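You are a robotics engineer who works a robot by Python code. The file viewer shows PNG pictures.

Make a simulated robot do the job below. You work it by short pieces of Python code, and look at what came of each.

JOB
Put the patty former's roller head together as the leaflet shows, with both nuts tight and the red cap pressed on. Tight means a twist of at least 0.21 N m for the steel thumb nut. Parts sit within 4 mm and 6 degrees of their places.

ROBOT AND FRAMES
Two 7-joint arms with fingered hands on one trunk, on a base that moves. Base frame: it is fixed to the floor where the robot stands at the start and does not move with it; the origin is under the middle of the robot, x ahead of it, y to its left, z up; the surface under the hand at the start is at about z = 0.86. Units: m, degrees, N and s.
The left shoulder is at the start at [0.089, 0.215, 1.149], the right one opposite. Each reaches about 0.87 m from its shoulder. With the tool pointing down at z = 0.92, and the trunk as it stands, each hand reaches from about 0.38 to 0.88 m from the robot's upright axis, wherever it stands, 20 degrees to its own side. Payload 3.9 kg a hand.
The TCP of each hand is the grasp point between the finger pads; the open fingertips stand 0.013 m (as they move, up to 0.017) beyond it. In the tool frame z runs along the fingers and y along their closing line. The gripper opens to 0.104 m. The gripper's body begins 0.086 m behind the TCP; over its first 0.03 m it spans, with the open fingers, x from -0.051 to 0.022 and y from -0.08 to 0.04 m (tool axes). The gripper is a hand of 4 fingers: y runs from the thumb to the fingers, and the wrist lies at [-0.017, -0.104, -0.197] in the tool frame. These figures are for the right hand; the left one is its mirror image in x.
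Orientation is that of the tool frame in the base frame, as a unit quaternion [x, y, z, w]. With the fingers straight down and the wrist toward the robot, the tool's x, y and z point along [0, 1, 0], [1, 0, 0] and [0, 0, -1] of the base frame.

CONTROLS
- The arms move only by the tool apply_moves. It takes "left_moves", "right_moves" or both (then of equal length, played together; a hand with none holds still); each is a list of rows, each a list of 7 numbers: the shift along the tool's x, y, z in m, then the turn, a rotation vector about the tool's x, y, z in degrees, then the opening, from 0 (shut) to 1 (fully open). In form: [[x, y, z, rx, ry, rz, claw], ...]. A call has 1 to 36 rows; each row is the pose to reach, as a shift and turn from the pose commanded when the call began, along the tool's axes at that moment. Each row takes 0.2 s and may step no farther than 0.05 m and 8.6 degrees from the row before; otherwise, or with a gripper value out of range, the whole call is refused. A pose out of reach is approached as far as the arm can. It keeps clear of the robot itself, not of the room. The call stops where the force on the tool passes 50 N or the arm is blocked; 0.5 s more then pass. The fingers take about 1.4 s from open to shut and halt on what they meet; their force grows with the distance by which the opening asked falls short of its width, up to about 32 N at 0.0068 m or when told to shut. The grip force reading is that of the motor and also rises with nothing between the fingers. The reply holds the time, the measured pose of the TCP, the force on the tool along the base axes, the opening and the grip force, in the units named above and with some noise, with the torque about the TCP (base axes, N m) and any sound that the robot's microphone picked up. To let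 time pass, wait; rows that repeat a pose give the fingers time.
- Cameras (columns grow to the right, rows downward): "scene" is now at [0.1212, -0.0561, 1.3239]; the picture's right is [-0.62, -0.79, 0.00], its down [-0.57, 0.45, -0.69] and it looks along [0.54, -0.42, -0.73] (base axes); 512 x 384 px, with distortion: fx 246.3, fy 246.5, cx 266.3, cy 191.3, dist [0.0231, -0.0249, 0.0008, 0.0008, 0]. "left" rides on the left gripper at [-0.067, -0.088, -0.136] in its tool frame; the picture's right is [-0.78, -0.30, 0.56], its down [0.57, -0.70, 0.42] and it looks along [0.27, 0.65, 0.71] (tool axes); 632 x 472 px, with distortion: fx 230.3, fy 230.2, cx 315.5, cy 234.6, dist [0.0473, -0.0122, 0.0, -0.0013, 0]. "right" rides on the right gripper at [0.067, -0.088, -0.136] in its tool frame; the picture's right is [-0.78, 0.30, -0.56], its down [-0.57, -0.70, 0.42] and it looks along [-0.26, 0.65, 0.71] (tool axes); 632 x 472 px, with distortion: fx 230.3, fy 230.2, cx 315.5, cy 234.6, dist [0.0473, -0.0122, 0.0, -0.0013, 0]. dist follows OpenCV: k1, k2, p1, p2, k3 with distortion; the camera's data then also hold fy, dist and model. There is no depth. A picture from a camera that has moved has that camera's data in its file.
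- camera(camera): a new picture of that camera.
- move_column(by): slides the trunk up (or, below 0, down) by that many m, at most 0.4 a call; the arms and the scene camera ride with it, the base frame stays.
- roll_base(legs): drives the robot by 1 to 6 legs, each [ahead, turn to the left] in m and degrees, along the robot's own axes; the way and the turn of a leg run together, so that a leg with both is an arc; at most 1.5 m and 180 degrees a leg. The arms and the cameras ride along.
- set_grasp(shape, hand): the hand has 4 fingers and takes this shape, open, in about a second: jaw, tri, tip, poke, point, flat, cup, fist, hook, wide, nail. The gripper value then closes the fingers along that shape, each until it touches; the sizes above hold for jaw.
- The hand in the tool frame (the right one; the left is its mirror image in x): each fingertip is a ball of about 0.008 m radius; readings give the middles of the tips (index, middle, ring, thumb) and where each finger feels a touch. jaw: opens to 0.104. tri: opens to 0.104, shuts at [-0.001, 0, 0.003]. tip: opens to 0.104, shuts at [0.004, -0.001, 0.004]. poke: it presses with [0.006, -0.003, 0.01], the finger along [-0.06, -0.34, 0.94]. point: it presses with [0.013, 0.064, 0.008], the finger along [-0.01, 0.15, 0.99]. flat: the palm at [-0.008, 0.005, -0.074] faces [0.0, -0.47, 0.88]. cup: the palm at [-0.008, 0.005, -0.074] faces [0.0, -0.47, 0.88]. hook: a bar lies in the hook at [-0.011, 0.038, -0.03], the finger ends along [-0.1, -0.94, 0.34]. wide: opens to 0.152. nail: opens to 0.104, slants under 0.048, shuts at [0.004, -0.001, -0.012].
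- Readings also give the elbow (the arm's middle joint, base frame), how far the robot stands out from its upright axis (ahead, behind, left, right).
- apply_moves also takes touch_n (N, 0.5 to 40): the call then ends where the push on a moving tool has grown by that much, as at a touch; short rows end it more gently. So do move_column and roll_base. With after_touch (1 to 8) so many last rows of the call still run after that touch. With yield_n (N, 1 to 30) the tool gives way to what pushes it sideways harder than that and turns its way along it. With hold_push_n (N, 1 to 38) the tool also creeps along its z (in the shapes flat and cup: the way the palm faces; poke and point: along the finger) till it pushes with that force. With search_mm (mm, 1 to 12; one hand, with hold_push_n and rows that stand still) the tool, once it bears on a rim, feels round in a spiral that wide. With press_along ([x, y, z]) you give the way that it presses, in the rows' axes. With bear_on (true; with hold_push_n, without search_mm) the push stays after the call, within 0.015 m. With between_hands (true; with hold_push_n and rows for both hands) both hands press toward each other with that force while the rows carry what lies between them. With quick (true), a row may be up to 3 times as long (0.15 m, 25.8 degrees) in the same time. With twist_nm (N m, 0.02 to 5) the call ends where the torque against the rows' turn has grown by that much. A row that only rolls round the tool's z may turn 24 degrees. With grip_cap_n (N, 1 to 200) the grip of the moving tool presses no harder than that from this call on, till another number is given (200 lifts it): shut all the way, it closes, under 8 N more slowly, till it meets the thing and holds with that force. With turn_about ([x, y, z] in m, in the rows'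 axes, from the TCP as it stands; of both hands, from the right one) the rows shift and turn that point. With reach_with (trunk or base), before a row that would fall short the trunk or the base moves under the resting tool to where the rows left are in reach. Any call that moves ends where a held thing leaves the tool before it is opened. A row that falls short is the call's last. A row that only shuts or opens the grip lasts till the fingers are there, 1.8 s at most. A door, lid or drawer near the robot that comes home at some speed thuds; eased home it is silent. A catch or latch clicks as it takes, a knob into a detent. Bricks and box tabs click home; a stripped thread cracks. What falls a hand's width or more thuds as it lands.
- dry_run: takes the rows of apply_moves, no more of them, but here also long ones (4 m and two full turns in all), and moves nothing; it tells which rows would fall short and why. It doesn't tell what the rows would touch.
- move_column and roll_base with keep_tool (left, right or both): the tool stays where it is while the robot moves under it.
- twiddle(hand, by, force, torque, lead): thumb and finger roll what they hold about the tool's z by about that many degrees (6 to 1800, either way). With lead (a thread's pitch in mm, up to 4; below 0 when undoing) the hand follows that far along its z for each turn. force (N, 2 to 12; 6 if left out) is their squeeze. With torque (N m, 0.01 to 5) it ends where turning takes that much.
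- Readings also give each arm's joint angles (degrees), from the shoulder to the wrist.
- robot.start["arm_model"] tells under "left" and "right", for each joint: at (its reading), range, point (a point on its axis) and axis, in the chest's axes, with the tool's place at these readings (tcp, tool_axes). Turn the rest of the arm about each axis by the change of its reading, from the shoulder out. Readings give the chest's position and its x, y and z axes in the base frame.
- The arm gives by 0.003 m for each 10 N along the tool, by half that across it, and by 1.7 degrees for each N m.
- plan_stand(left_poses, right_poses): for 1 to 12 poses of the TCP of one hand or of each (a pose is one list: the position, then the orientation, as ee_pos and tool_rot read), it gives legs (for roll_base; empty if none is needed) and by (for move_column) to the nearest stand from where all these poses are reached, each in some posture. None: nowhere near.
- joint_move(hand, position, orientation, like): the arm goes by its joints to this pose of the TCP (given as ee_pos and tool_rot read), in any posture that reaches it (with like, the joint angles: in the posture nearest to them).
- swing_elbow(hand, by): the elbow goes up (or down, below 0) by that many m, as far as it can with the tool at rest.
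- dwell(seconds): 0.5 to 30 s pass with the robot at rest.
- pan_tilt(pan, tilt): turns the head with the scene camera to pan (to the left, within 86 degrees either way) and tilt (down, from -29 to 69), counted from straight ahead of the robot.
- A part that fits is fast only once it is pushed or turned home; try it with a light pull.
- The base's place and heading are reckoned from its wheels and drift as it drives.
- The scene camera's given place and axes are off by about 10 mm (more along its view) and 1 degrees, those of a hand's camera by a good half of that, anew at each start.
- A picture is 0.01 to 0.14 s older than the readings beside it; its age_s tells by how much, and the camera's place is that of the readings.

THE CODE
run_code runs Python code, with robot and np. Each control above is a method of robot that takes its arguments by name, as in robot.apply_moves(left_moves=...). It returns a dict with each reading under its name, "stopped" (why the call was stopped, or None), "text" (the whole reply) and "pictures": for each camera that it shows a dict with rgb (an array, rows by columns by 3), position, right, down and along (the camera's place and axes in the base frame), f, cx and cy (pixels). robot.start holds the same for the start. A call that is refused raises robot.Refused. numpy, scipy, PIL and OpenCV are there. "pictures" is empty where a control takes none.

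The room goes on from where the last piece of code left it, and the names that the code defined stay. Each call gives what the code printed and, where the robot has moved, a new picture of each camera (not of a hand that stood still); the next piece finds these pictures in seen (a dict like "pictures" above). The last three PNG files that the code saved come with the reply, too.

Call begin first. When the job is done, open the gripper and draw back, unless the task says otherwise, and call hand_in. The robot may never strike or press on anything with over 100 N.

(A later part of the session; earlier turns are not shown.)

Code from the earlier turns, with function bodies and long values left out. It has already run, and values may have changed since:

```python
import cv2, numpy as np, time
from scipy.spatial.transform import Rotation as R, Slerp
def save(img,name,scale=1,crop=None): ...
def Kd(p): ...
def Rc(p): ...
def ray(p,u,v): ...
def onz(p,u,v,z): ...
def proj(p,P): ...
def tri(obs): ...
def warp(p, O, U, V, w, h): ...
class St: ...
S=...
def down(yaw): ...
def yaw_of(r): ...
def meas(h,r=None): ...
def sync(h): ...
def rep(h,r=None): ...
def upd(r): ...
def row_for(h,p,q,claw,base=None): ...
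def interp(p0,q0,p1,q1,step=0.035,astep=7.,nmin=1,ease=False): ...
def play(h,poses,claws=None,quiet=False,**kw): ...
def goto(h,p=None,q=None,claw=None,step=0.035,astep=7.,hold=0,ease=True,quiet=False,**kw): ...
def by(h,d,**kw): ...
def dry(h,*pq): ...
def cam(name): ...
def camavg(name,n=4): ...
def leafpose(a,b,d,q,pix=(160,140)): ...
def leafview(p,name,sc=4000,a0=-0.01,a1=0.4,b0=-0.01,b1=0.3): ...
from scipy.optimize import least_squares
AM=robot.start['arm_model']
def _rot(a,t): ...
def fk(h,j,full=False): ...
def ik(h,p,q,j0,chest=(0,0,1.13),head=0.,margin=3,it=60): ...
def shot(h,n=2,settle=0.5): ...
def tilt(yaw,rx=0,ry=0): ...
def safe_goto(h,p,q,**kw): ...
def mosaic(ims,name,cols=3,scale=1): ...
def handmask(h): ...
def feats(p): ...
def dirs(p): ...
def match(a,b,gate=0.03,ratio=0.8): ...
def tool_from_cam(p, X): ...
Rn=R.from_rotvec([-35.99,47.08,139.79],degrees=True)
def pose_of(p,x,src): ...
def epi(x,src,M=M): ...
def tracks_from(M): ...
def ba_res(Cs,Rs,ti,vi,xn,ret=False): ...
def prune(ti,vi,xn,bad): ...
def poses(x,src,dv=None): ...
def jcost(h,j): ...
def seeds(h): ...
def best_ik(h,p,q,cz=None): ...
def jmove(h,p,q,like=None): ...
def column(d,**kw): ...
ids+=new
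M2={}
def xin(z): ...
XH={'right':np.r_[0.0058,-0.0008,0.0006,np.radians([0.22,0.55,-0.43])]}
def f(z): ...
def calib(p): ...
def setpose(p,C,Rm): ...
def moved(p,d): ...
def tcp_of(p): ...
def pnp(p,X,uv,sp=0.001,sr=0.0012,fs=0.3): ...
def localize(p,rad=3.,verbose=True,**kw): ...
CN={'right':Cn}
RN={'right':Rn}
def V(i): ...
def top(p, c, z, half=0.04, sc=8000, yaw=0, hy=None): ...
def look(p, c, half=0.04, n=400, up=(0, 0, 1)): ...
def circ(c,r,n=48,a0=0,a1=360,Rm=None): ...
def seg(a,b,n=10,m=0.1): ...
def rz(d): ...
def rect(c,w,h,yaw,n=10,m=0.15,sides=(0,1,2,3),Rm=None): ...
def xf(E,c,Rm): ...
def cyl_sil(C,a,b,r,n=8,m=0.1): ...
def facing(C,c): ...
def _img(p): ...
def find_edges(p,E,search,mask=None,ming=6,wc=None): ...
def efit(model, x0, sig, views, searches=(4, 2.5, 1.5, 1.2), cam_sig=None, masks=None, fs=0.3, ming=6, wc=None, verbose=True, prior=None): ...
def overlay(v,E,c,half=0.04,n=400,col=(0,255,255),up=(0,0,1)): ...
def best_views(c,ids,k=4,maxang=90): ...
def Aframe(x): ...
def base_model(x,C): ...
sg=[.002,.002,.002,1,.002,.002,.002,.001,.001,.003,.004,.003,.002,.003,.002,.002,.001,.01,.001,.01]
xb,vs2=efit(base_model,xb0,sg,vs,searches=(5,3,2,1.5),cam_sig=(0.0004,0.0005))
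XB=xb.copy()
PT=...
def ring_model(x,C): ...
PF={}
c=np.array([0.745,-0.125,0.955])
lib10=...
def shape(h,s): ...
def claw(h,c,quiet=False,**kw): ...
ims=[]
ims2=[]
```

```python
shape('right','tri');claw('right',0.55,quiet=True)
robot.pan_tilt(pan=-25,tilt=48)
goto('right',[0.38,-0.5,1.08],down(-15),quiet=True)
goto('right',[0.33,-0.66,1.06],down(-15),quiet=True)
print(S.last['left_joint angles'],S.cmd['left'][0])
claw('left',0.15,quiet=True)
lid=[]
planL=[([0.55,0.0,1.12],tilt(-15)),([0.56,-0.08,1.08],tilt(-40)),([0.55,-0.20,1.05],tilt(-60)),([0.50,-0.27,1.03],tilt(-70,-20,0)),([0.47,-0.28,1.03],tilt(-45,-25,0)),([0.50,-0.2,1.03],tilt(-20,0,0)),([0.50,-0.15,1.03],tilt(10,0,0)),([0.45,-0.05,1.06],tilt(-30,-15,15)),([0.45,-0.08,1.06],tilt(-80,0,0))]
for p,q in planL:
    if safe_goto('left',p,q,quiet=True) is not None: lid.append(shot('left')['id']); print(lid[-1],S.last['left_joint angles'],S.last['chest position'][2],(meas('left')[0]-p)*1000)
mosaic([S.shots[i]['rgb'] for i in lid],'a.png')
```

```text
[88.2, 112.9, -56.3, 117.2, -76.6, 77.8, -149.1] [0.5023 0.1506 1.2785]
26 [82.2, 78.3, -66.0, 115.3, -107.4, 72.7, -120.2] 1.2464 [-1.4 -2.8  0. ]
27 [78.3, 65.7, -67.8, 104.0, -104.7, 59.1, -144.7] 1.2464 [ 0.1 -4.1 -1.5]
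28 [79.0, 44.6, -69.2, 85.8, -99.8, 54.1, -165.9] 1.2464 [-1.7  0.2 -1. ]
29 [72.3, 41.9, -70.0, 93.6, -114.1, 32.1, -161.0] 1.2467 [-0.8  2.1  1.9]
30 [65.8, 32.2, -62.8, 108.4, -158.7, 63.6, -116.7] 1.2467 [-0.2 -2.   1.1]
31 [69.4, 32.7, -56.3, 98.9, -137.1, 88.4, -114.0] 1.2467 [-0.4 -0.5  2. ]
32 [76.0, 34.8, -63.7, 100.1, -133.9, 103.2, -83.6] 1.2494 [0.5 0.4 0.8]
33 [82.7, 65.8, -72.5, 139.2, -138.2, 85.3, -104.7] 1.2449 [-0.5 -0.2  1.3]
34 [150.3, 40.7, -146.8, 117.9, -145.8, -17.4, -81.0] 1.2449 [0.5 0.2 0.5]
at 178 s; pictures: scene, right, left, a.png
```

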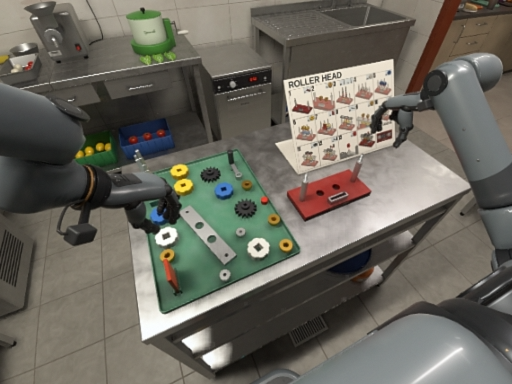

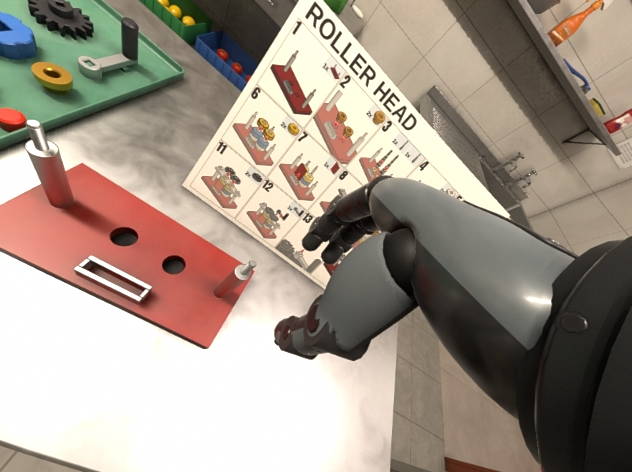

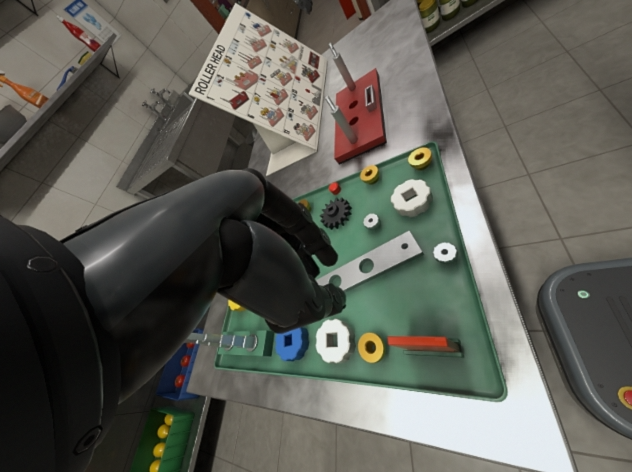

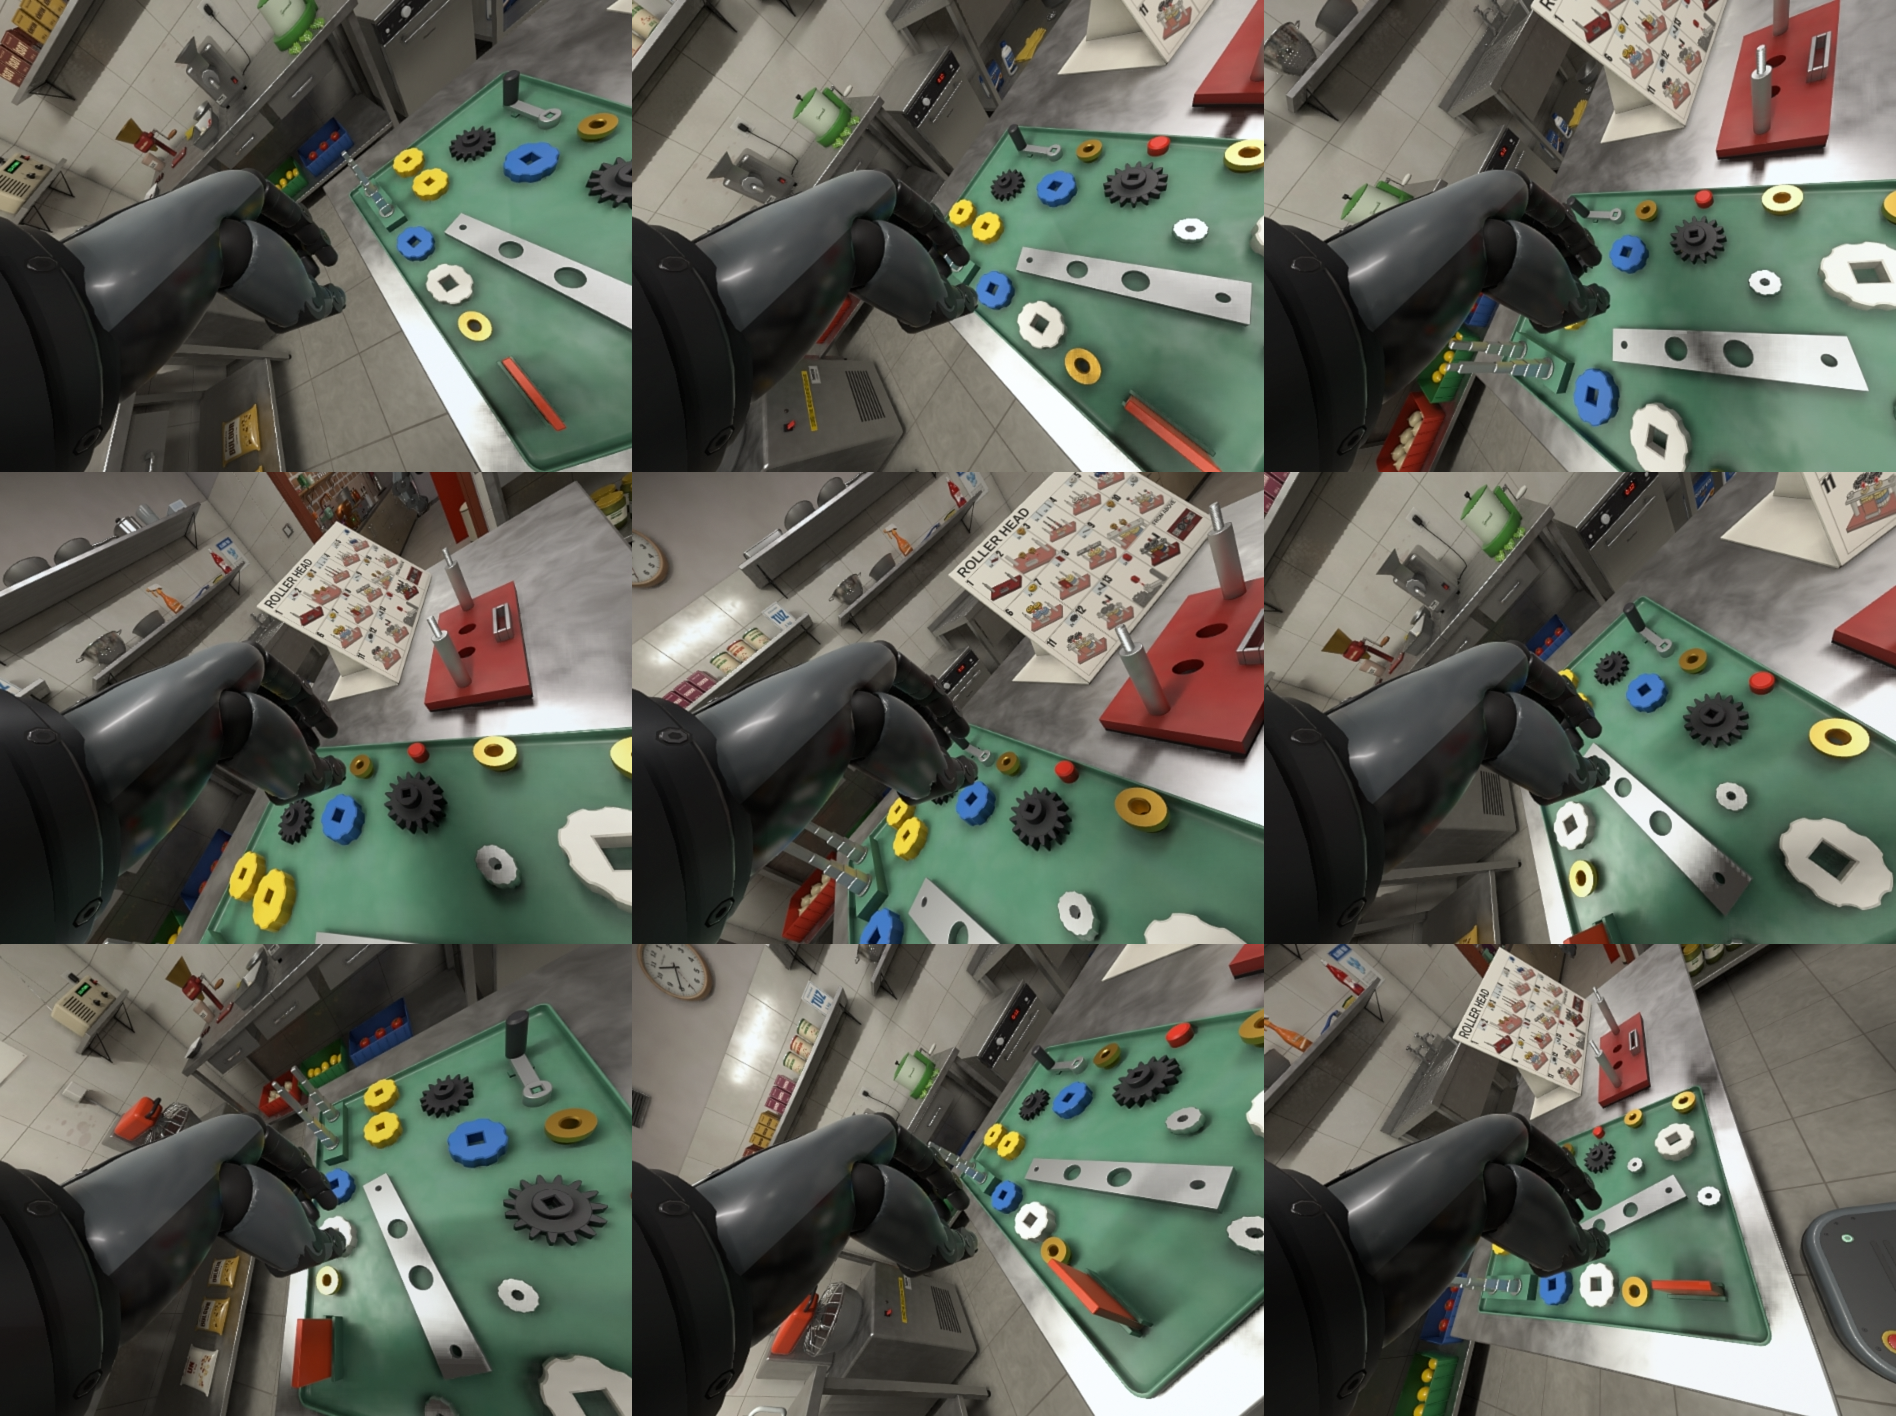

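```python
goto('left',[0.48,0.05,1.15],down(-60),quiet=True)
goto('left',[0.50,0.20,1.17],down(-50),quiet=True)
LPARK=(np.array([0.50,0.22,1.12]),down(-15))
j,c=best_ik('left',*LPARK);print(j,c)
jmove('left',*LPARK,j)
# nominal camera in left tool
cs=[];rs=[]
for i in lid:
    p=S.shots[i];q=R.from_quat(p['q']);cs.append(q.inv().apply(p['position']-p['ee']));rs.append(q.inv().as_matrix()@Rc(p))
CN['left']=np.mean(cs,0);RN['left']=R.from_matrix(rs).mean();print(CN['left'])
cs=[];rs=[]
for i in ids:
    p=S.shots[i];q=R.from_quat(p['q']);cs.append(q.inv().apply(p['position']-p['ee']));rs.append(q.inv().as_matrix()@Rc(p))
print(np.mean(cs,0),(R.from_matrix(rs).mean()*Rn.inv()).as_rotvec(degrees=True))
CN['right']=np.mean(cs,0);RN['right']=R.from_matrix(rs).mean()
XH['left']=np.zeros(6);ds=[]
for it,(rad,fs) in enumerate([(14,2.),(4,0.5),(2.5,0.3)]):
    ds=[]
    for i in lid:
        c=calib(S.shots[i]);feats(S.shots[i]);c=calib(S.shots[i])
        o=localize(c,rad=rad,sp=0.005 if it==0 else 0.0015,sr=0.015 if it==0 else 0.002,fs=fs,verbose=it==2)
        p=S.shots[i];Rb=Rc(p);ds.append(np.r_[Rb.T@(o['position']-p['position']),R.from_matrix(Rb.T@Rc(o)).as_rotvec()])
    XH['left']=np.median(ds,0);print(XH['left'][:3]*1000,np.degrees(XH['left'][3:]),np.std(ds,0)*1000)
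```

```text
!! off target [-0.0263 -0.1083 -0.0739] 16.108820586331017
2.3]
right_elbow: [-0.0337, -0.4786, 1.0932]
left joints allow a turn about the tool's z of: [100.0, 0.0]
trunk travel left (down, up): [-0.697, 0.243]
robot x, y, heading: [0.0001, -0.0023, -14.7]
stands out: [0.556, 0.24, 0.341, 0.605]
chest position: [0.0004, -0.0003, 1.2443]
chest axes: [[0.9668, -0.2556, 0.0002], [0.2556, 0.9668, -0.0002], [-0.0001, 0.0003, 1.0]]
head pan, tilt: [-25.0, 48.0]
!! off target [-0.046  -0.2583 -0.094 ] 26.106166542331984
.8, -2.3]
right_elbow: [-0.0337, -0.4786, 1.0932]
left joints allow a turn about the tool's z of: [100.0, 0.0]
trunk travel left (down, up): [-0.697, 0.243]
robot x, y, heading: [0.0002, -0.0023, -14.7]
stands out: [0.556, 0.24, 0.34, 0.604]
chest position: [0.0006, -0.0001, 1.2443]
chest axes: [[0.9668, -0.2557, 0.0001], [0.2557, 0.9668, -0.0004], [0.0, 0.0004, 1.0]]
head pan, tilt: [-25.0, 48.0]
[  66.1552  131.8396  -68.908   129.4866  -77.8687   43.1309 -160.7159] 2.9054782225333393
left t=182.3 pos [0.4996 0.2188 1.1199] yaw -15.1 z [ 0.003  0.002 -1.   ] F [0.5, -0.8, 0.8] T [-0.02, 0.04, -0.02] w 0.0148 g 0.0 stop: None
[64.6, 132.4, -67.8, 129.6, -77.3, 42.4, -161.2]
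[-0.0664 -0.0881 -0.1371]
[ 0.0668 -0.0886 -0.1359] [ 0.0155 -0.0168  0.0146]
[-4.6916  1.4558  1.539 ] [-0.1974 -0.7361  0.439 ] [0.8305 0.7548 1.3559 1.136  1.3472 0.6723]
[-5.1574  1.7649  1.4951] [-0.2127 -0.7121  0.4415] [0.6573 0.5945 0.8486 1.1901 1.258  0.4731]
loc n 79 near 7 d [ 0.7   0.13 -0.67] [ 0.03 -0.04  0.04] med 0.21
loc n 49 near 8 d [0.17 0.72 0.64] [ 0.    0.11 -0.03] med 0.24
loc n 59 near 4 d [-0.07  0.05  0.41] [-0.03 -0.01 -0.03] med 0.22
loc n 61 near 1 d [-0.38  1.38 -0.09] [-0.09 -0.04 -0.04] med 0.23
loc n 125 near 8 d [-0.66  1.2  -0.37] [-0.02  0.04 -0.07] med 0.21
loc n 99 near 15 d [-0.42 -0.69 -0.64] [-0.03  0.09 -0.05] med 0.20
loc n 87 near 15 d [-0.43 -0.73  0.24] [ 0.08 -0.04 -0.02] med 0.25
loc n 38 near 6 d [-0.9  -0.47  0.92] [0.05 0.08 0.13] med 0.26
loc n 44 near 6 d [-0.01 -0.04  0.27] [-0.   -0.06  0.11] med 0.20
[-5.1401  1.9101  1.1793] [-0.2243 -0.7145  0.4342] [0.6241 0.6494 0.7415 1.22   1.2658 0.4089]
at 182 s; pictures: scene, left
```

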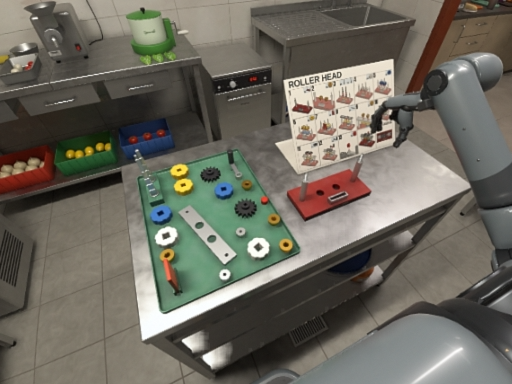

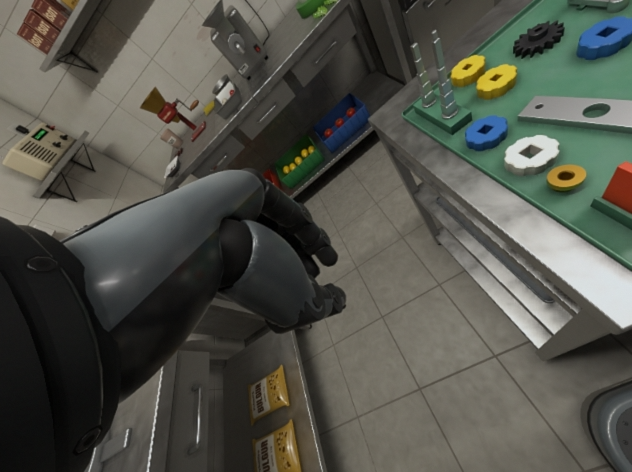

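```python
lib11 = r'''
def seeds(h):
    sg=np.array([1,1,1,1,1,1,1]) if h=='right' else np.array([1,1,-1,1,-1,-1,-1])
    return [sg*np.array(x) for x in ([18,70,0,125,60,-85,45],[44,32,-35,95,41,-74,19],[-8,60,10,120,45,-75,25],[25,40,-40,125,15,-95,65],[70,20,-60,65,50,-60,50],[30,55,-10,95,85,-85,-40],[60,20,-70,100,0,-70,70],[40,70,60,110,85,-85,70],[50,20,-30,80,-20,-50,90])]
class Halt(Exception): pass
def go(h,p=None,q=None,**kw):
    p0,q0=S.cmd[h]
    p=p0 if p is None else np.array(p,float); q=q0 if q is None else q
    t=dry(h,(p,q))
    if not t.startswith('every row'): raise Halt(t[:500])
    kw.setdefault('quiet',True)
    r=goto(h,p,q,**kw)
    if r['stopped'] and 'touch_n' not in kw: rep(h); raise Halt('stopped '+str(r['stopped']))
    if not r['stopped'] and 'hold_push_n' not in kw and 'yield_n' not in kw and np.linalg.norm(meas(h)[0]-p)>0.008: raise Halt('off target')
    return r
'''
open('/workdir/lib11.py','w').write(lib11)
exec(lib11)
j=np.array([44,32,-35,95,41,-74,19]);print(fk('right',j)[0],fk('left',j*[1,1,-1,1,-1,-1,-1])[0])
j,c=best_ik('left',*LPARK);print(j,c)
t0=time.time()
allid=ids+[25]+lid
for a in allid:
    feats(S.shots[a])
CV={i:V(i) for i in allid}
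for a in allid:
    for b in allid:
        if a<b and b>=25:
            m=match(CV[a],CV[b],gate=0.012,ratio=0.85)
            if len(m)>8: M2[a,b]=m
ti,vi,xn=tracks_from(M2)
def poses2(z):
    XH['right']=z[:6];XH['left']=z[6:12];dv=z[12:].reshape(-1,6)
    Cs=np.zeros((len(S.shots),3));Rs=np.tile(np.eye(3),(len(S.shots),1,1))
    for k,i in enumerate(allid):
        Cb,Rb=base_[i];x=XH[S.shots[i]['hand']]
        Cs[i]=Cb+Rb@x[:3]+dv[k,:3];Rs[i]=cv2.Rodrigues(dv[k,3:].copy())[0]@Rb@cv2.Rodrigues(x[3:].copy())[0]
    return Cs,Rs
z0=np.r_[XH['right'],XH['left'],np.zeros(6*len(allid))]
keep=dict(XH);XH={'right':np.zeros(6),'left':np.zeros(6)}
base_={i:(calib(S.shots[i])['position'],Rc(calib(S.shots[i]))) for i in allid}
r,X,Q=ba_res(*poses2(z0),ti,vi,xn,True)
ti,vi,xn=prune(ti,vi,xn,(np.linalg.norm(r,axis=1)>1.8)|(Q[:,2]<0.08));print(ti.max(),len(ti),np.bincount(vi))
def f(z):
    return np.r_[ba_res(*poses2(z),ti,vi,xn),(z[12:].reshape(-1,6)/np.r_[[0.0005]*3,[0.001]*3]).ravel()*0.3]
r4=least_squares(f,z0,loss='cauchy',f_scale=0.3,x_scale=0.01,max_nfev=10)
Cs,Rs=poses2(r4.x);XH={'right':r4.x[:6].copy(),'left':r4.x[6:12].copy()}
for h in XH: print(h,XH[h][:3]*1000,np.degrees(XH[h][3:]))
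print(np.median(abs(r4.fun)),np.std(r4.x[12:].reshape(-1,6),0)*1000,time.time()-t0)
rr,X,Q=ba_res(Cs,Rs,ti,vi,xn,True)
desc=np.zeros((len(ti),128),np.float32)
for k in range(len(ti)):
    sh=S.shots[vi[k]];jj=np.argmin(((sh['kn']-xn[k])**2).sum(1));desc[k]=sh['desc'][jj]
cnt=np.bincount(ti);err=np.sqrt(np.bincount(ti,(rr**2).sum(1))/cnt)
ok=((cnt>=3)&(err<0.5))[ti]
MAP=dict(X=X[ti][ok],desc=desc[ok],tid=ti[ok],C=Cs[vi][ok]);print(ok.sum(),len(set(ti[ok])))
for i in allid: S.shots[i]['Cba']=Cs[i];S.shots[i]['Rba']=Rs[i]
```

```text
[ 0.6623 -0.0825 -0.2443] [0.4161 0.3392 0.3172]
[ -15.9703   73.2147   37.459   125.0314 -104.3725   81.76   -159.8988] 1.6262224745363918
3666 11071 [333 561 416 337 262 288 333 386 326 332 540 186 327 315 261 236 296 259 243 206 242 316 206 247 209 490 333 248 309 420 463 290 302 243 310]
right [ 6.2692 -0.7803  0.4446] [ 0.1422  0.5501 -0.4179]
left [-5.241   2.3448  0.955 ] [-0.165  -0.6982  0.462 ]
0.12635357243824044 [0.423  0.4356 0.4915 0.7685 0.6951 1.0662] 80.34467196464539
4738 1091
at 182 s; pictures: none, as the robot has not moved
```

```python
import itertools
j=np.array([44,32,-35,95,41,-74,19.]);P,Q,pts,axs=fk('right',j,True);Mi=np.diag([1,-1,1.])
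Qm=Mi@Q@np.diag([-1,1,1.])
rng=np.random.default_rng(0)
def fm(x):
    P2,Q2,p2,_=fk('left',x,True);return np.r_[P2-Mi@P,0.2*(Q2-Qm).ravel(),p2[3]-Mi@pts[3]]
rg=np.array(AM['left']['range'])
for k in range(8):
    r=least_squares(fm,rng.uniform(rg[:,0],rg[:,1]),bounds=(rg[:,0],rg[:,1]))
    if r.cost<1e-3: print(r.x.round(1),r.cost)
allv=allid
def flute_r(a,R_,d=0.0022,w=9.5):
    ph=(a+18)%36-18
    return R_-d*np.clip(1-(ph/w)**2,0,None)
def roller_model(x,C):  # top face: x,y,z,yaw,square,R
    a=np.concatenate([36*k+18+np.array([-5,0,5]) for k in range(10)])+x[3]
    E=np.vstack([circ(x[:3],x[5],1,t-0.1,t+0.1) for t in a])
    return np.vstack([rect(x[:3],x[4],x[4],x[3],7,0.15),E])
def sq_model(x,C): return rect(x[:3],x[4],x[4],x[3],7,0.15)
ims=[]
for k,sq in[('w1',.0188),('w2',.0188),('b1',.018),('b2',.018),('y1',.0145),('y2',.0145),('g1',.0115),('g2',.0115),('crank',.011)]:
    c=PT[k].copy();c[2]={'g':0.889,'c':0.880}.get(k[0],0.8845)
    vs=[V(i) for i in best_views(c,allv,7,50)]
    best=None
    for yw in range(0,90,10):
        x,_=efit(sq_model,[*c,yw,sq],[.002,.002,.002,8,.001],vs,searches=(2.5,1.5),verbose=False)
        if best is None or efit.inl>best[0]: best=(efit.inl,x)
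    x,_=efit(sq_model,best[1],[.002,.002,.002,8,.001],vs,searches=(1.5,1.2));x[3]%=90;PF[k]=x;print(k,x[:3],x[3],x[4]*1000)
    for v in vs[:2]:
        im=top(v,x,x[2],0.036,4200,x[3]).copy();h_=int(x[4]/2*4200);m_=im.shape[0]//2
        cv2.rectangle(im,(m_-h_,m_-h_),(m_+h_,m_+h_),(255,0,255),1);cv2.circle(im,(m_,m_),int(0.029*4200),(255,0,255),1);cv2.putText(im,k+' %d'%v['id'],(4,16),0,0.55,(255,0,255),2);ims.append(im)
mosaic(ims,'a.png',6)
```

```text
[  44.8   33.   -25.2   84.2 -137.    72.5 -172. ] 0.0004521295294723168
[ 44.  32. -35.  95.  41. -74.  19.] 1.933599433510505e-08
[  43.4   28.9  -16.9   78.2 -134.4   74.1  172. ] 0.00014201455963031392
[  43.4   28.9  -16.9   78.2 -134.4   74.1  172. ] 0.00014201455963021122
[  44.8   33.   -25.2   84.2 -137.    72.5 -172. ] 0.0004521295294771916
[  44.8   33.   -25.2   84.2 -137.    72.5 -172. ] 0.00045212952947494453
[  44.8   33.   -25.2   84.2 -137.    72.5 -172. ] 0.00045212952947253836
fit n [28, 26, 28, 28, 28, 28, 28] med 0.20 in 0.83
w1 [ 0.5555 -0.081   0.8841] 77.73106388587541 18.122080071695773
fit n [28, 28, 28, 28, 28, 21, 28] med 0.24 in 0.72
w2 [ 0.3697 -0.2478  0.8848] 1.3744842575843847 18.168304439621156
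fit n [28, 26, 28, 28, 28, 28, 28] med 0.15 in 0.83
b1 [ 0.5989 -0.2928  0.8839] 69.4128673589122 16.15977043672269
fit n [28, 28, 28, 28, 28, 28] med 0.13 in 0.95
b2 [ 0.6362 -0.1015  0.8847] 85.51044361336815 15.966707194962439
fit n [28, 28, 28, 28] med 0.13 in 1.00
y1 [ 0.7677 -0.2263  0.8847] 80.47337322712875 12.826028895807136
fit n [28, 28, 28, 28, 28, 28, 28] med 0.11 in 0.94
y2 [ 0.6953 -0.2039  0.8844] 78.70226669174923 12.884159117691185
fit n [28, 28, 28, 28, 28, 28, 28] med 0.12 in 0.96
g1 [ 0.6938 -0.3013  0.8891] 44.437866542155724 9.009276138401056
fit n [28, 28, 28, 28, 28, 27, 20] med 0.16 in 0.97
g2 [ 0.5019 -0.3054  0.8903] 0.04624867368337268 11.244748477559275
fit n [28, 28, 28, 28, 28, 28, 28] med 0.17 in 0.95
crank [ 0.625  -0.3689  0.8805] 75.35620428006656 9.720938781007236
at 182 s; pictures: a.png
```

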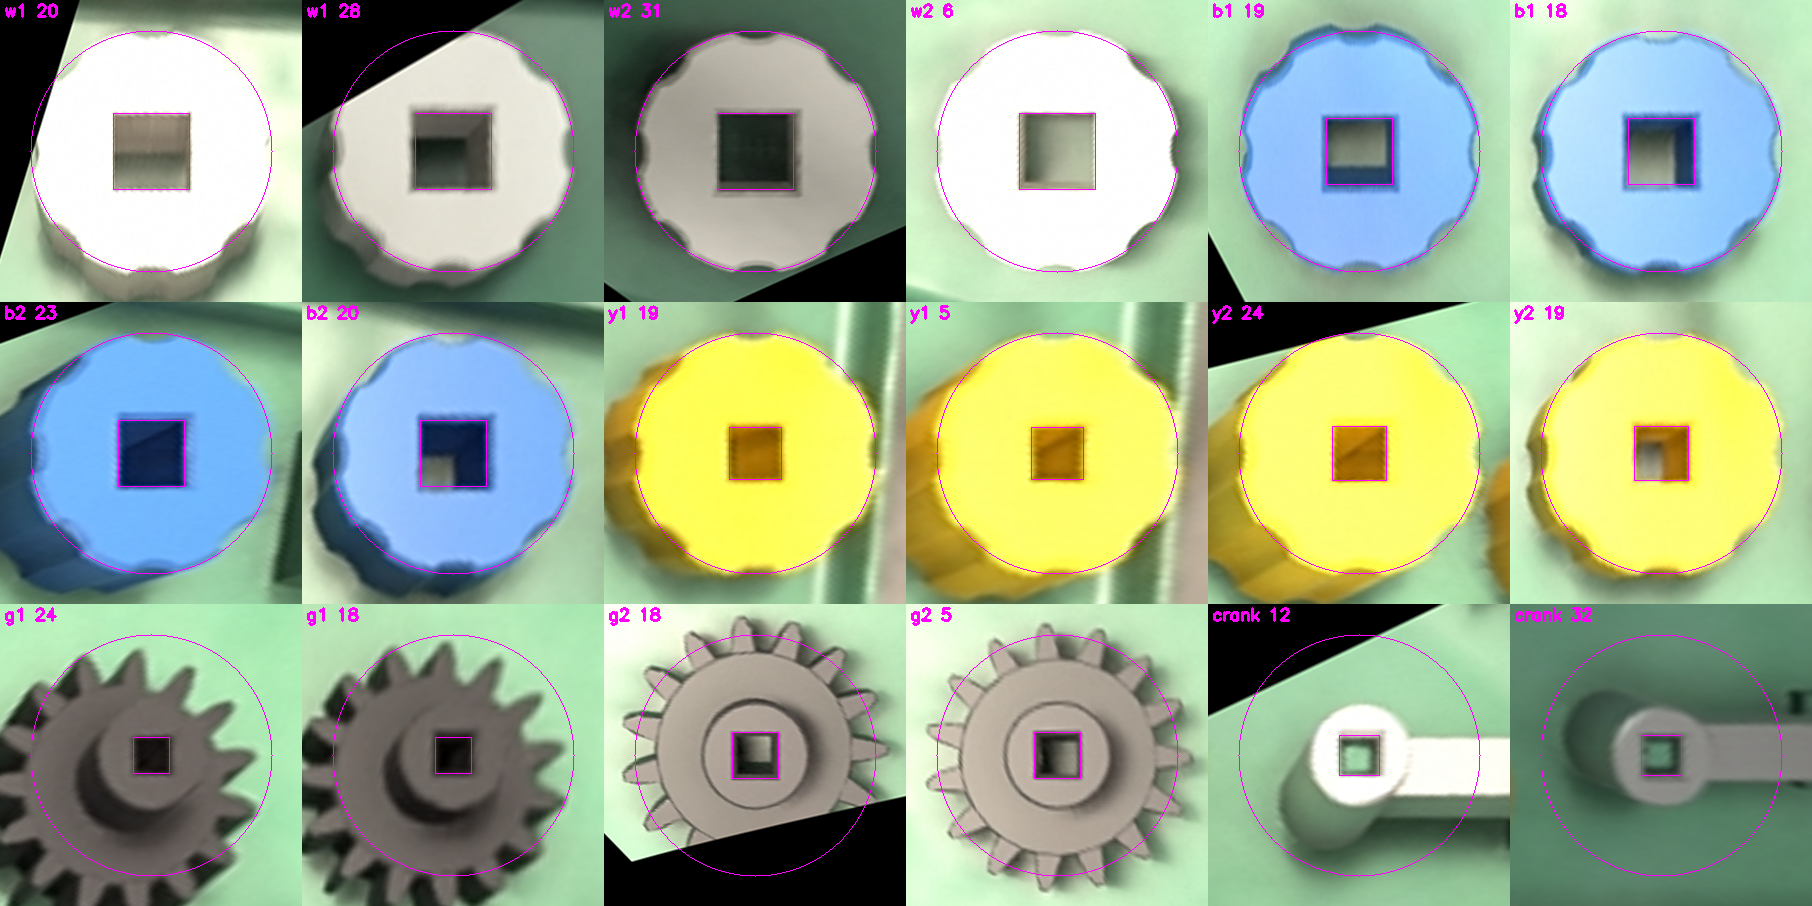

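```python
lib12 = r'''
def seeds(h):
    return [np.array(x) for x in ([18,70,0,125,60,-85,45],[44,32,-35,95,41,-74,19],[-8,60,10,120,45,-75,25],[25,40,-40,125,15,-95,65],[70,20,-60,65,50,-60,50],[30,55,-10,95,85,-85,-40],[60,20,-70,100,0,-70,70],[40,70,60,110,85,-85,70],[50,20,-30,80,-20,-50,90])]
def A2W(u,v=0,z=0):
    o,Q=Aframe(XB);return o+Q@np.array([u,v,z])
def W2A(P):
    o,Q=Aframe(XB);return Q.T@(np.array(P)-o)
'''
open('/workdir/lib12.py','w').write(lib12)
exec(lib12)
vs=[V(i) for i in(1,2,9,10,12,13,14,15,25,28,29,30)]
xb[19]=0.109
xb,vs2=efit(base_model,xb,sg,vs,searches=(2,1.5,1.2),cam_sig=(0.0003,0.0005));XB=xb.copy()
print(xb*1000)
for k,ro,ri in[('bu1',.0173,.0073),('bu2',.0173,.0073),('bu3',.0173,.0073),('bu4',.0173,.0073),('n1',.0133,.004),('n2',.0133,.004)]:
    vs=[V(i) for i in best_views(PT[k],allv,10)]
    x,_=efit(ring_model,[*PF[k][:3],ro,ri],[.002,.002,.003,.001,.001],vs,searches=(2.5,1.5,1.2),verbose=False);PF[k]=x;print(k,x*1000)
# composite top view
c=np.array([0.575,-0.21]);acc=None
W_=None;out=None;bestw=None
for i in allv:
    v=V(i);sc_=3200;hx,hy=0.22,0.28
    f_=np.array([np.cos(np.radians(-15)),np.sin(np.radians(-15)),0]);r_=np.array([f_[1],-f_[0],0])
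    O=np.array([*c,0.878])-r_*hx+f_*hy;w_,h_=int(2*hx*sc_),int(2*hy*sc_)
    ii,jj=np.meshgrid(np.arange(0,w_,8),np.arange(0,h_,8));P=O+ii[...,None]*r_/sc_-jj[...,None]*f_/sc_
    d=P-v['position'];Q=d@Rc(v);uv=proj(v,P.reshape(-1,3)).reshape(*ii.shape,2);m=handmask(v['hand'])
    ok=(Q[...,2]>0.03)&(abs(Q[...,0])<1.35*Q[...,2])&(abs(Q[...,1])<0.99*Q[...,2])&(uv[...,0]>2)&(uv[...,0]<629)&(uv[...,1]>2)&(uv[...,1]<469)
    ok&=m[np.clip(uv[...,1],0,471).astype(int),np.clip(uv[...,0],0,631).astype(int)]>0
    wt=cv2.resize((ok*(-d[...,2]/np.linalg.norm(d,axis=2))).astype(np.float32),(w_,h_),interpolation=cv2.INTER_NEAREST)
    if wt.max()<0.85: continue
    im=warp(v,O,r_/sc_,-f_/sc_,w_,h_)
    if out is None: out=im.copy();bestw=wt
    else: k=wt>bestw;out[k]=im[k];bestw=np.maximum(bestw,wt)
for k,x in PF.items():
    d=x[:3]-O;cv2.putText(out,k,(int(d@r_*sc_)+20,int(-d@f_*sc_)-20),0,0.9,(255,0,255),2)
save(out,'a.png',0.8)
```

```text
fit n [225, 242, 196, 183, 209, 288, 248, 205, 212, 216, 273, 215] med 0.12 in 0.95
[   386.3211   -543.8049    881.275  -14943.0089    119.9081     49.8996    -61.9374     12.2286     30.0986    -46.1392     17.782      62.1214     17.6068
     55.0915      9.3732     95.1805      8.8202     84.0502      3.7356    111.39  ]
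bu1 [ 567.7602 -360.7565  887.2356   17.1014    7.4983]
bu2 [ 410.7764 -337.0741  886.7919   17.3393    7.4085]
bu3 [ 328.5884 -306.5911  886.897    17.3546    7.3629]
bu4 [500.0079 -57.9719 886.7833  17.3497   7.3327]
n1 [ 440.8508 -242.5211  879.5108   13.1009    3.8582]
n2 [ 367.8309 -141.325   879.6161   13.1648    3.7612]
at 182 s; pictures: a.png
```

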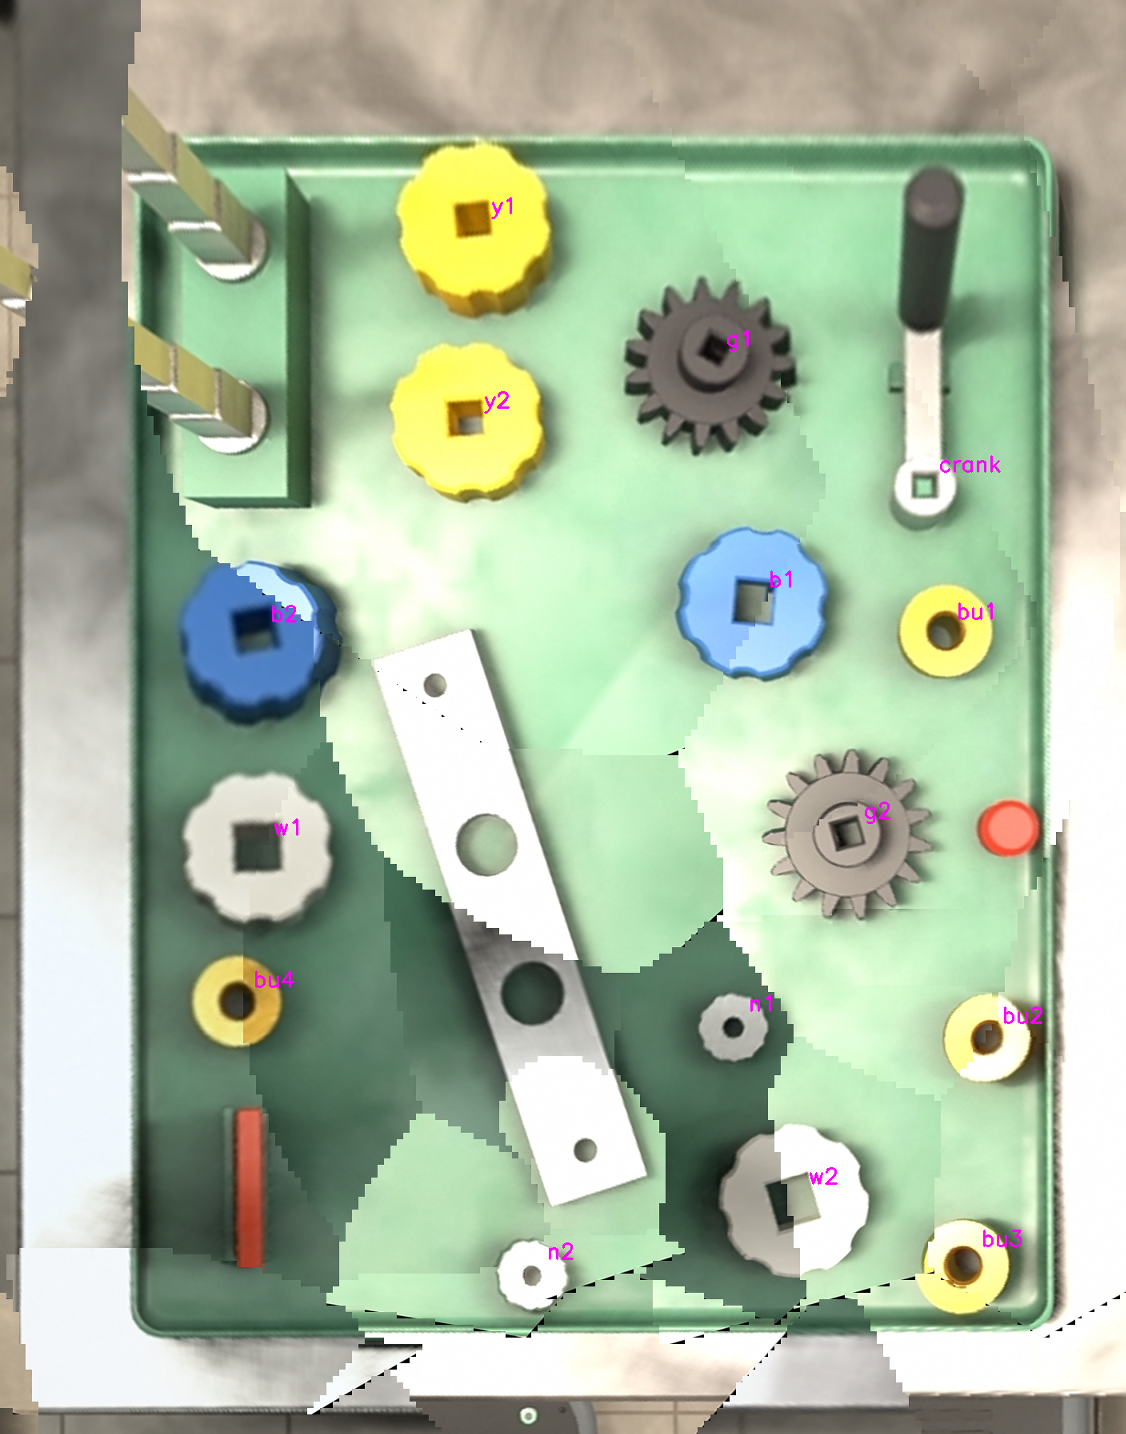

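```python
lib13 = r'''
def tightmask(v,grow=2):
    # hand silhouette: static body plus dark pixels near the fingers
    h=v['hand'];m=np.full((472,632),255,np.uint8)
    body=np.array([[632,235],[560,238],[470,192],[385,172],[365,185],[358,240],[335,275],[330,345],[365,362],[420,310],[450,375],[520,440],[530,472],[632,472]])
    zone=np.array([[385,165],[330,180],[285,215],[280,280],[250,330],[250,400],[330,400],[440,380],[440,200]])
    if h=='left': body=np.c_[631-body[:,0],body[:,1]];zone=np.c_[631-zone[:,0],zone[:,1]]
    z=np.zeros_like(m);cv2.fillPoly(z,[zone.astype(np.int32)],255)
    im=v['rgb'].astype(int);mx=im.max(2);mn=im.min(2)
    dark=((mx<135)&(mx-mn<0.35*mx+8)&(z>0)).astype(np.uint8)*255
    cv2.fillPoly(dark,[body.astype(np.int32)],255)
    dark=cv2.morphologyEx(dark,cv2.MORPH_OPEN,np.ones((3,3),np.uint8))
    n,lab=cv2.connectedComponents(dark);dark=(lab==lab[400,600 if h=='right' else 31]).astype(np.uint8)*255
    dark=cv2.morphologyEx(dark,cv2.MORPH_CLOSE,np.ones((5,5),np.uint8))
    dark=cv2.dilate(dark,np.ones((2*grow+1,2*grow+1),np.uint8))
    return 255-dark
def snap(h='right',n=3,settle=0.5,verbose=False):
    sh=shot(h,n,settle);feats(sh)
    try: v=localize(sh,verbose=verbose,sp=0.0006,sr=0.001)
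    except Exception as e: print('loc failed',e);v=calib(sh)
    sh['Cba']=v['position'];sh['Rba']=Rc(v)
    return v
def in_tool(v,P):
    p,q=tcp_of(v);return q.inv().apply(np.array(P)-p)
def touches(h='right'):
    return {k:S.last[k] for k in S.last if k.startswith(h) and ('touch' in k or 'feel' in k)}
def extra(r=None):
    r=r or S.last
    known=('clock','left_','right_','trunk','robot x','stands out','chest','head pan')
    return [l for l in r['text'].split('\n') if not l.startswith(known)]
'''
open('/workdir/lib13.py','w').write(lib13)
exec(lib13)
c=PF['bu2'][:3];q=down(-5)
go('right',[0.38,-0.5,1.06],down(-10))
go('right',[c[0],c[1],1.04],q)
go('right',[c[0],c[1],0.925],q)
v=snap(verbose=True);m=tightmask(v)
x,_=efit(ring_model,PF['bu2'],[.003,.003,0,.0005,.0005],[v],masks=[m]);print(x*1000,in_tool(v,x[:3])*1000,S.last['right_joint angles'])
im=v['rgb'].copy();im[m==0]=im[m==0]//2+np.array([60,0,60],np.uint8)
mosaic([overlay(v,ring_model(x,None),x[:3],0.06,600),cv2.resize(im[150:450,170:470],(600,600))],'a.png',2)
```

```text
loc n 32 near 4 d [ 0.53 -0.11 -0.92] [-0.02 -0.01  0.07] med 0.25
fit n [45] med 0.07 in 1.00
[ 410.5053 -337.3284  886.7919   17.0242    7.7073] [-2.0206 -0.445  39.2178] [-1.6, 45.9, -21.3, 132.4, 22.4, -73.9, 34.3]
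at 188 s; pictures: scene, right, a.png
```

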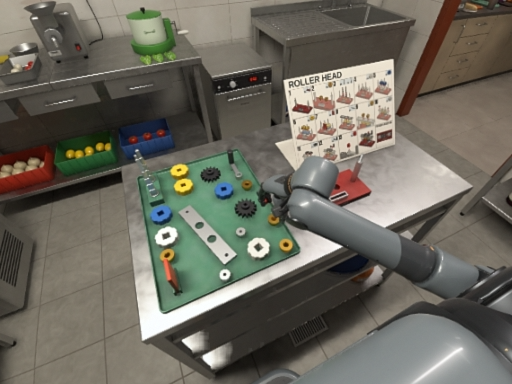

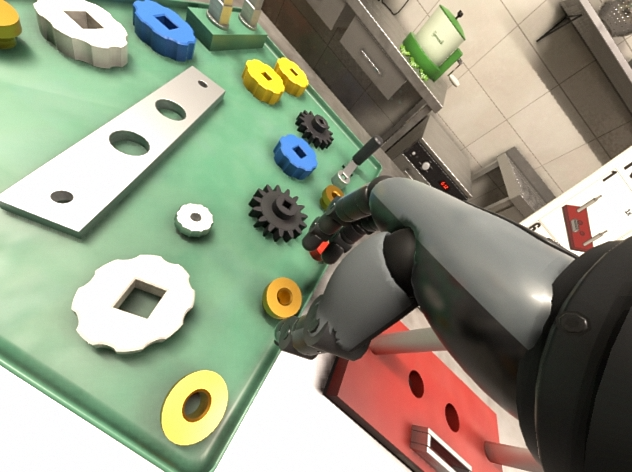

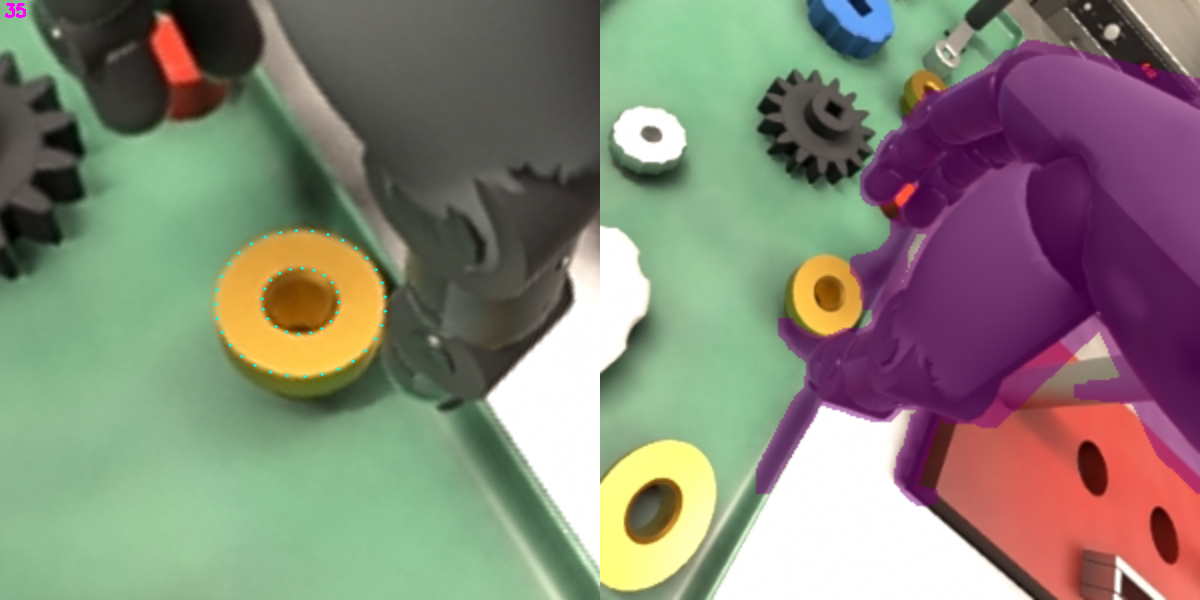

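```python
c=np.array([0.4106,-0.3372,0.8868])
r=go('right',[c[0],c[1]+0.001,0.8865],step=0.008,touch_n=5);rep('right');print(extra())
v=snap(verbose=True);m=tightmask(v)
x,_=efit(ring_model,PF['bu2'],[.003,.003,0,.0005,.0005],[v],masks=[m]);print(x*1000,in_tool(v,x[:3])*1000,tcp_of(v)[0])
print(S.last['text'])
mosaic([overlay(v,ring_model(x,None),x[:3],0.06,600)],'a.png',1)
```

```text
right t=190.2 pos [ 0.4123 -0.3361  0.8873] yaw -5.4 z [ 0.001 -0.001 -1.   ] F [0.1, 0.4, -0.1] T [-0.03, 0.0, 0.01] w 0.0572 g 0.1 stop: None
["right joints allow a turn about the tool's z of: [90.0, -230.0]"]
loc n 25 near 3 d [-0.7   0.79 -0.96] [ 0.   -0.    0.02] med 0.34
fit n [31] med 0.05 in 1.00
[ 410.3021 -336.4553  886.7919   16.8925    7.6641] [-1.465  -1.7862 -1.1852] [ 0.4122 -0.3352  0.8856]
clock: 190.7
left_ee_pos: [0.501, 0.2197, 1.1189]
left_tool_rot: [0.794, 0.608, 0.002, 0.0]
left_force: [-0.6, -0.5, 0.0]
left_mean force: [-0.08, -0.29, 0.03]
left_torque: [-0.01, 0.04, 0.01]
left_gripper_width: 0.0148
left_grasp_force: 0.1
left_shape: jaw
left_fingertips: [[-0.0083, 0.0147, 0.0046], [0.011, 0.0144, 0.0042], [0.0311, 0.015, 0.0001], [-0.0003, -0.0175, 0.0027]]
left_joint angles: [64.7, 132.2, -67.8, 129.5, -77.4, 42.5, -161.1]
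left_elbow: [0.1215, 0.4489, 1.3877]
right_ee_pos: [0.4124, -0.3362, 0.8876]
right_tool_rot: [0.739, 0.673, 0.0, 0.001]
right_force: [-0.2, -0.4, -0.1]
right_mean force: [-0.01, 0.32, -0.38]
right_torque: [-0.04, 0.0, 0.0]
right_gripper_width: 0.0572
right_grasp_force: 0.0
right_shape: tri
right_fingertips: [[0.011, 0.0364, 0.0043], [-0.0103, 0.0374, 0.0041], [-0.031, -0.0076, -0.0548], [-0.0002, -0.0376, 0.0032]]
right_joint angles: [-3.5, 44.3, -24.3, 127.8, 18.4, -68.1, 33.7]
right_elbow: [-0.0272, -0.4206, 1.0282]
trunk travel left (down, up): [-0.697, 0.243]
robot x, y, heading: [0.0001, -0.0023, -14.7]
stands out: [0.556, 0.24, 0.538, 0.495]
chest position: [0.0007, -0.0005, 1.2444]
chest axes: [[0.9668, -0.2557, -0.0001], [0.2557, 0.9668, 0.0], [0.0001, 0.0, 1.0]]
head pan, tilt: [-25.0, 48.0]
at 191 s; pictures: scene, right, a.png
```

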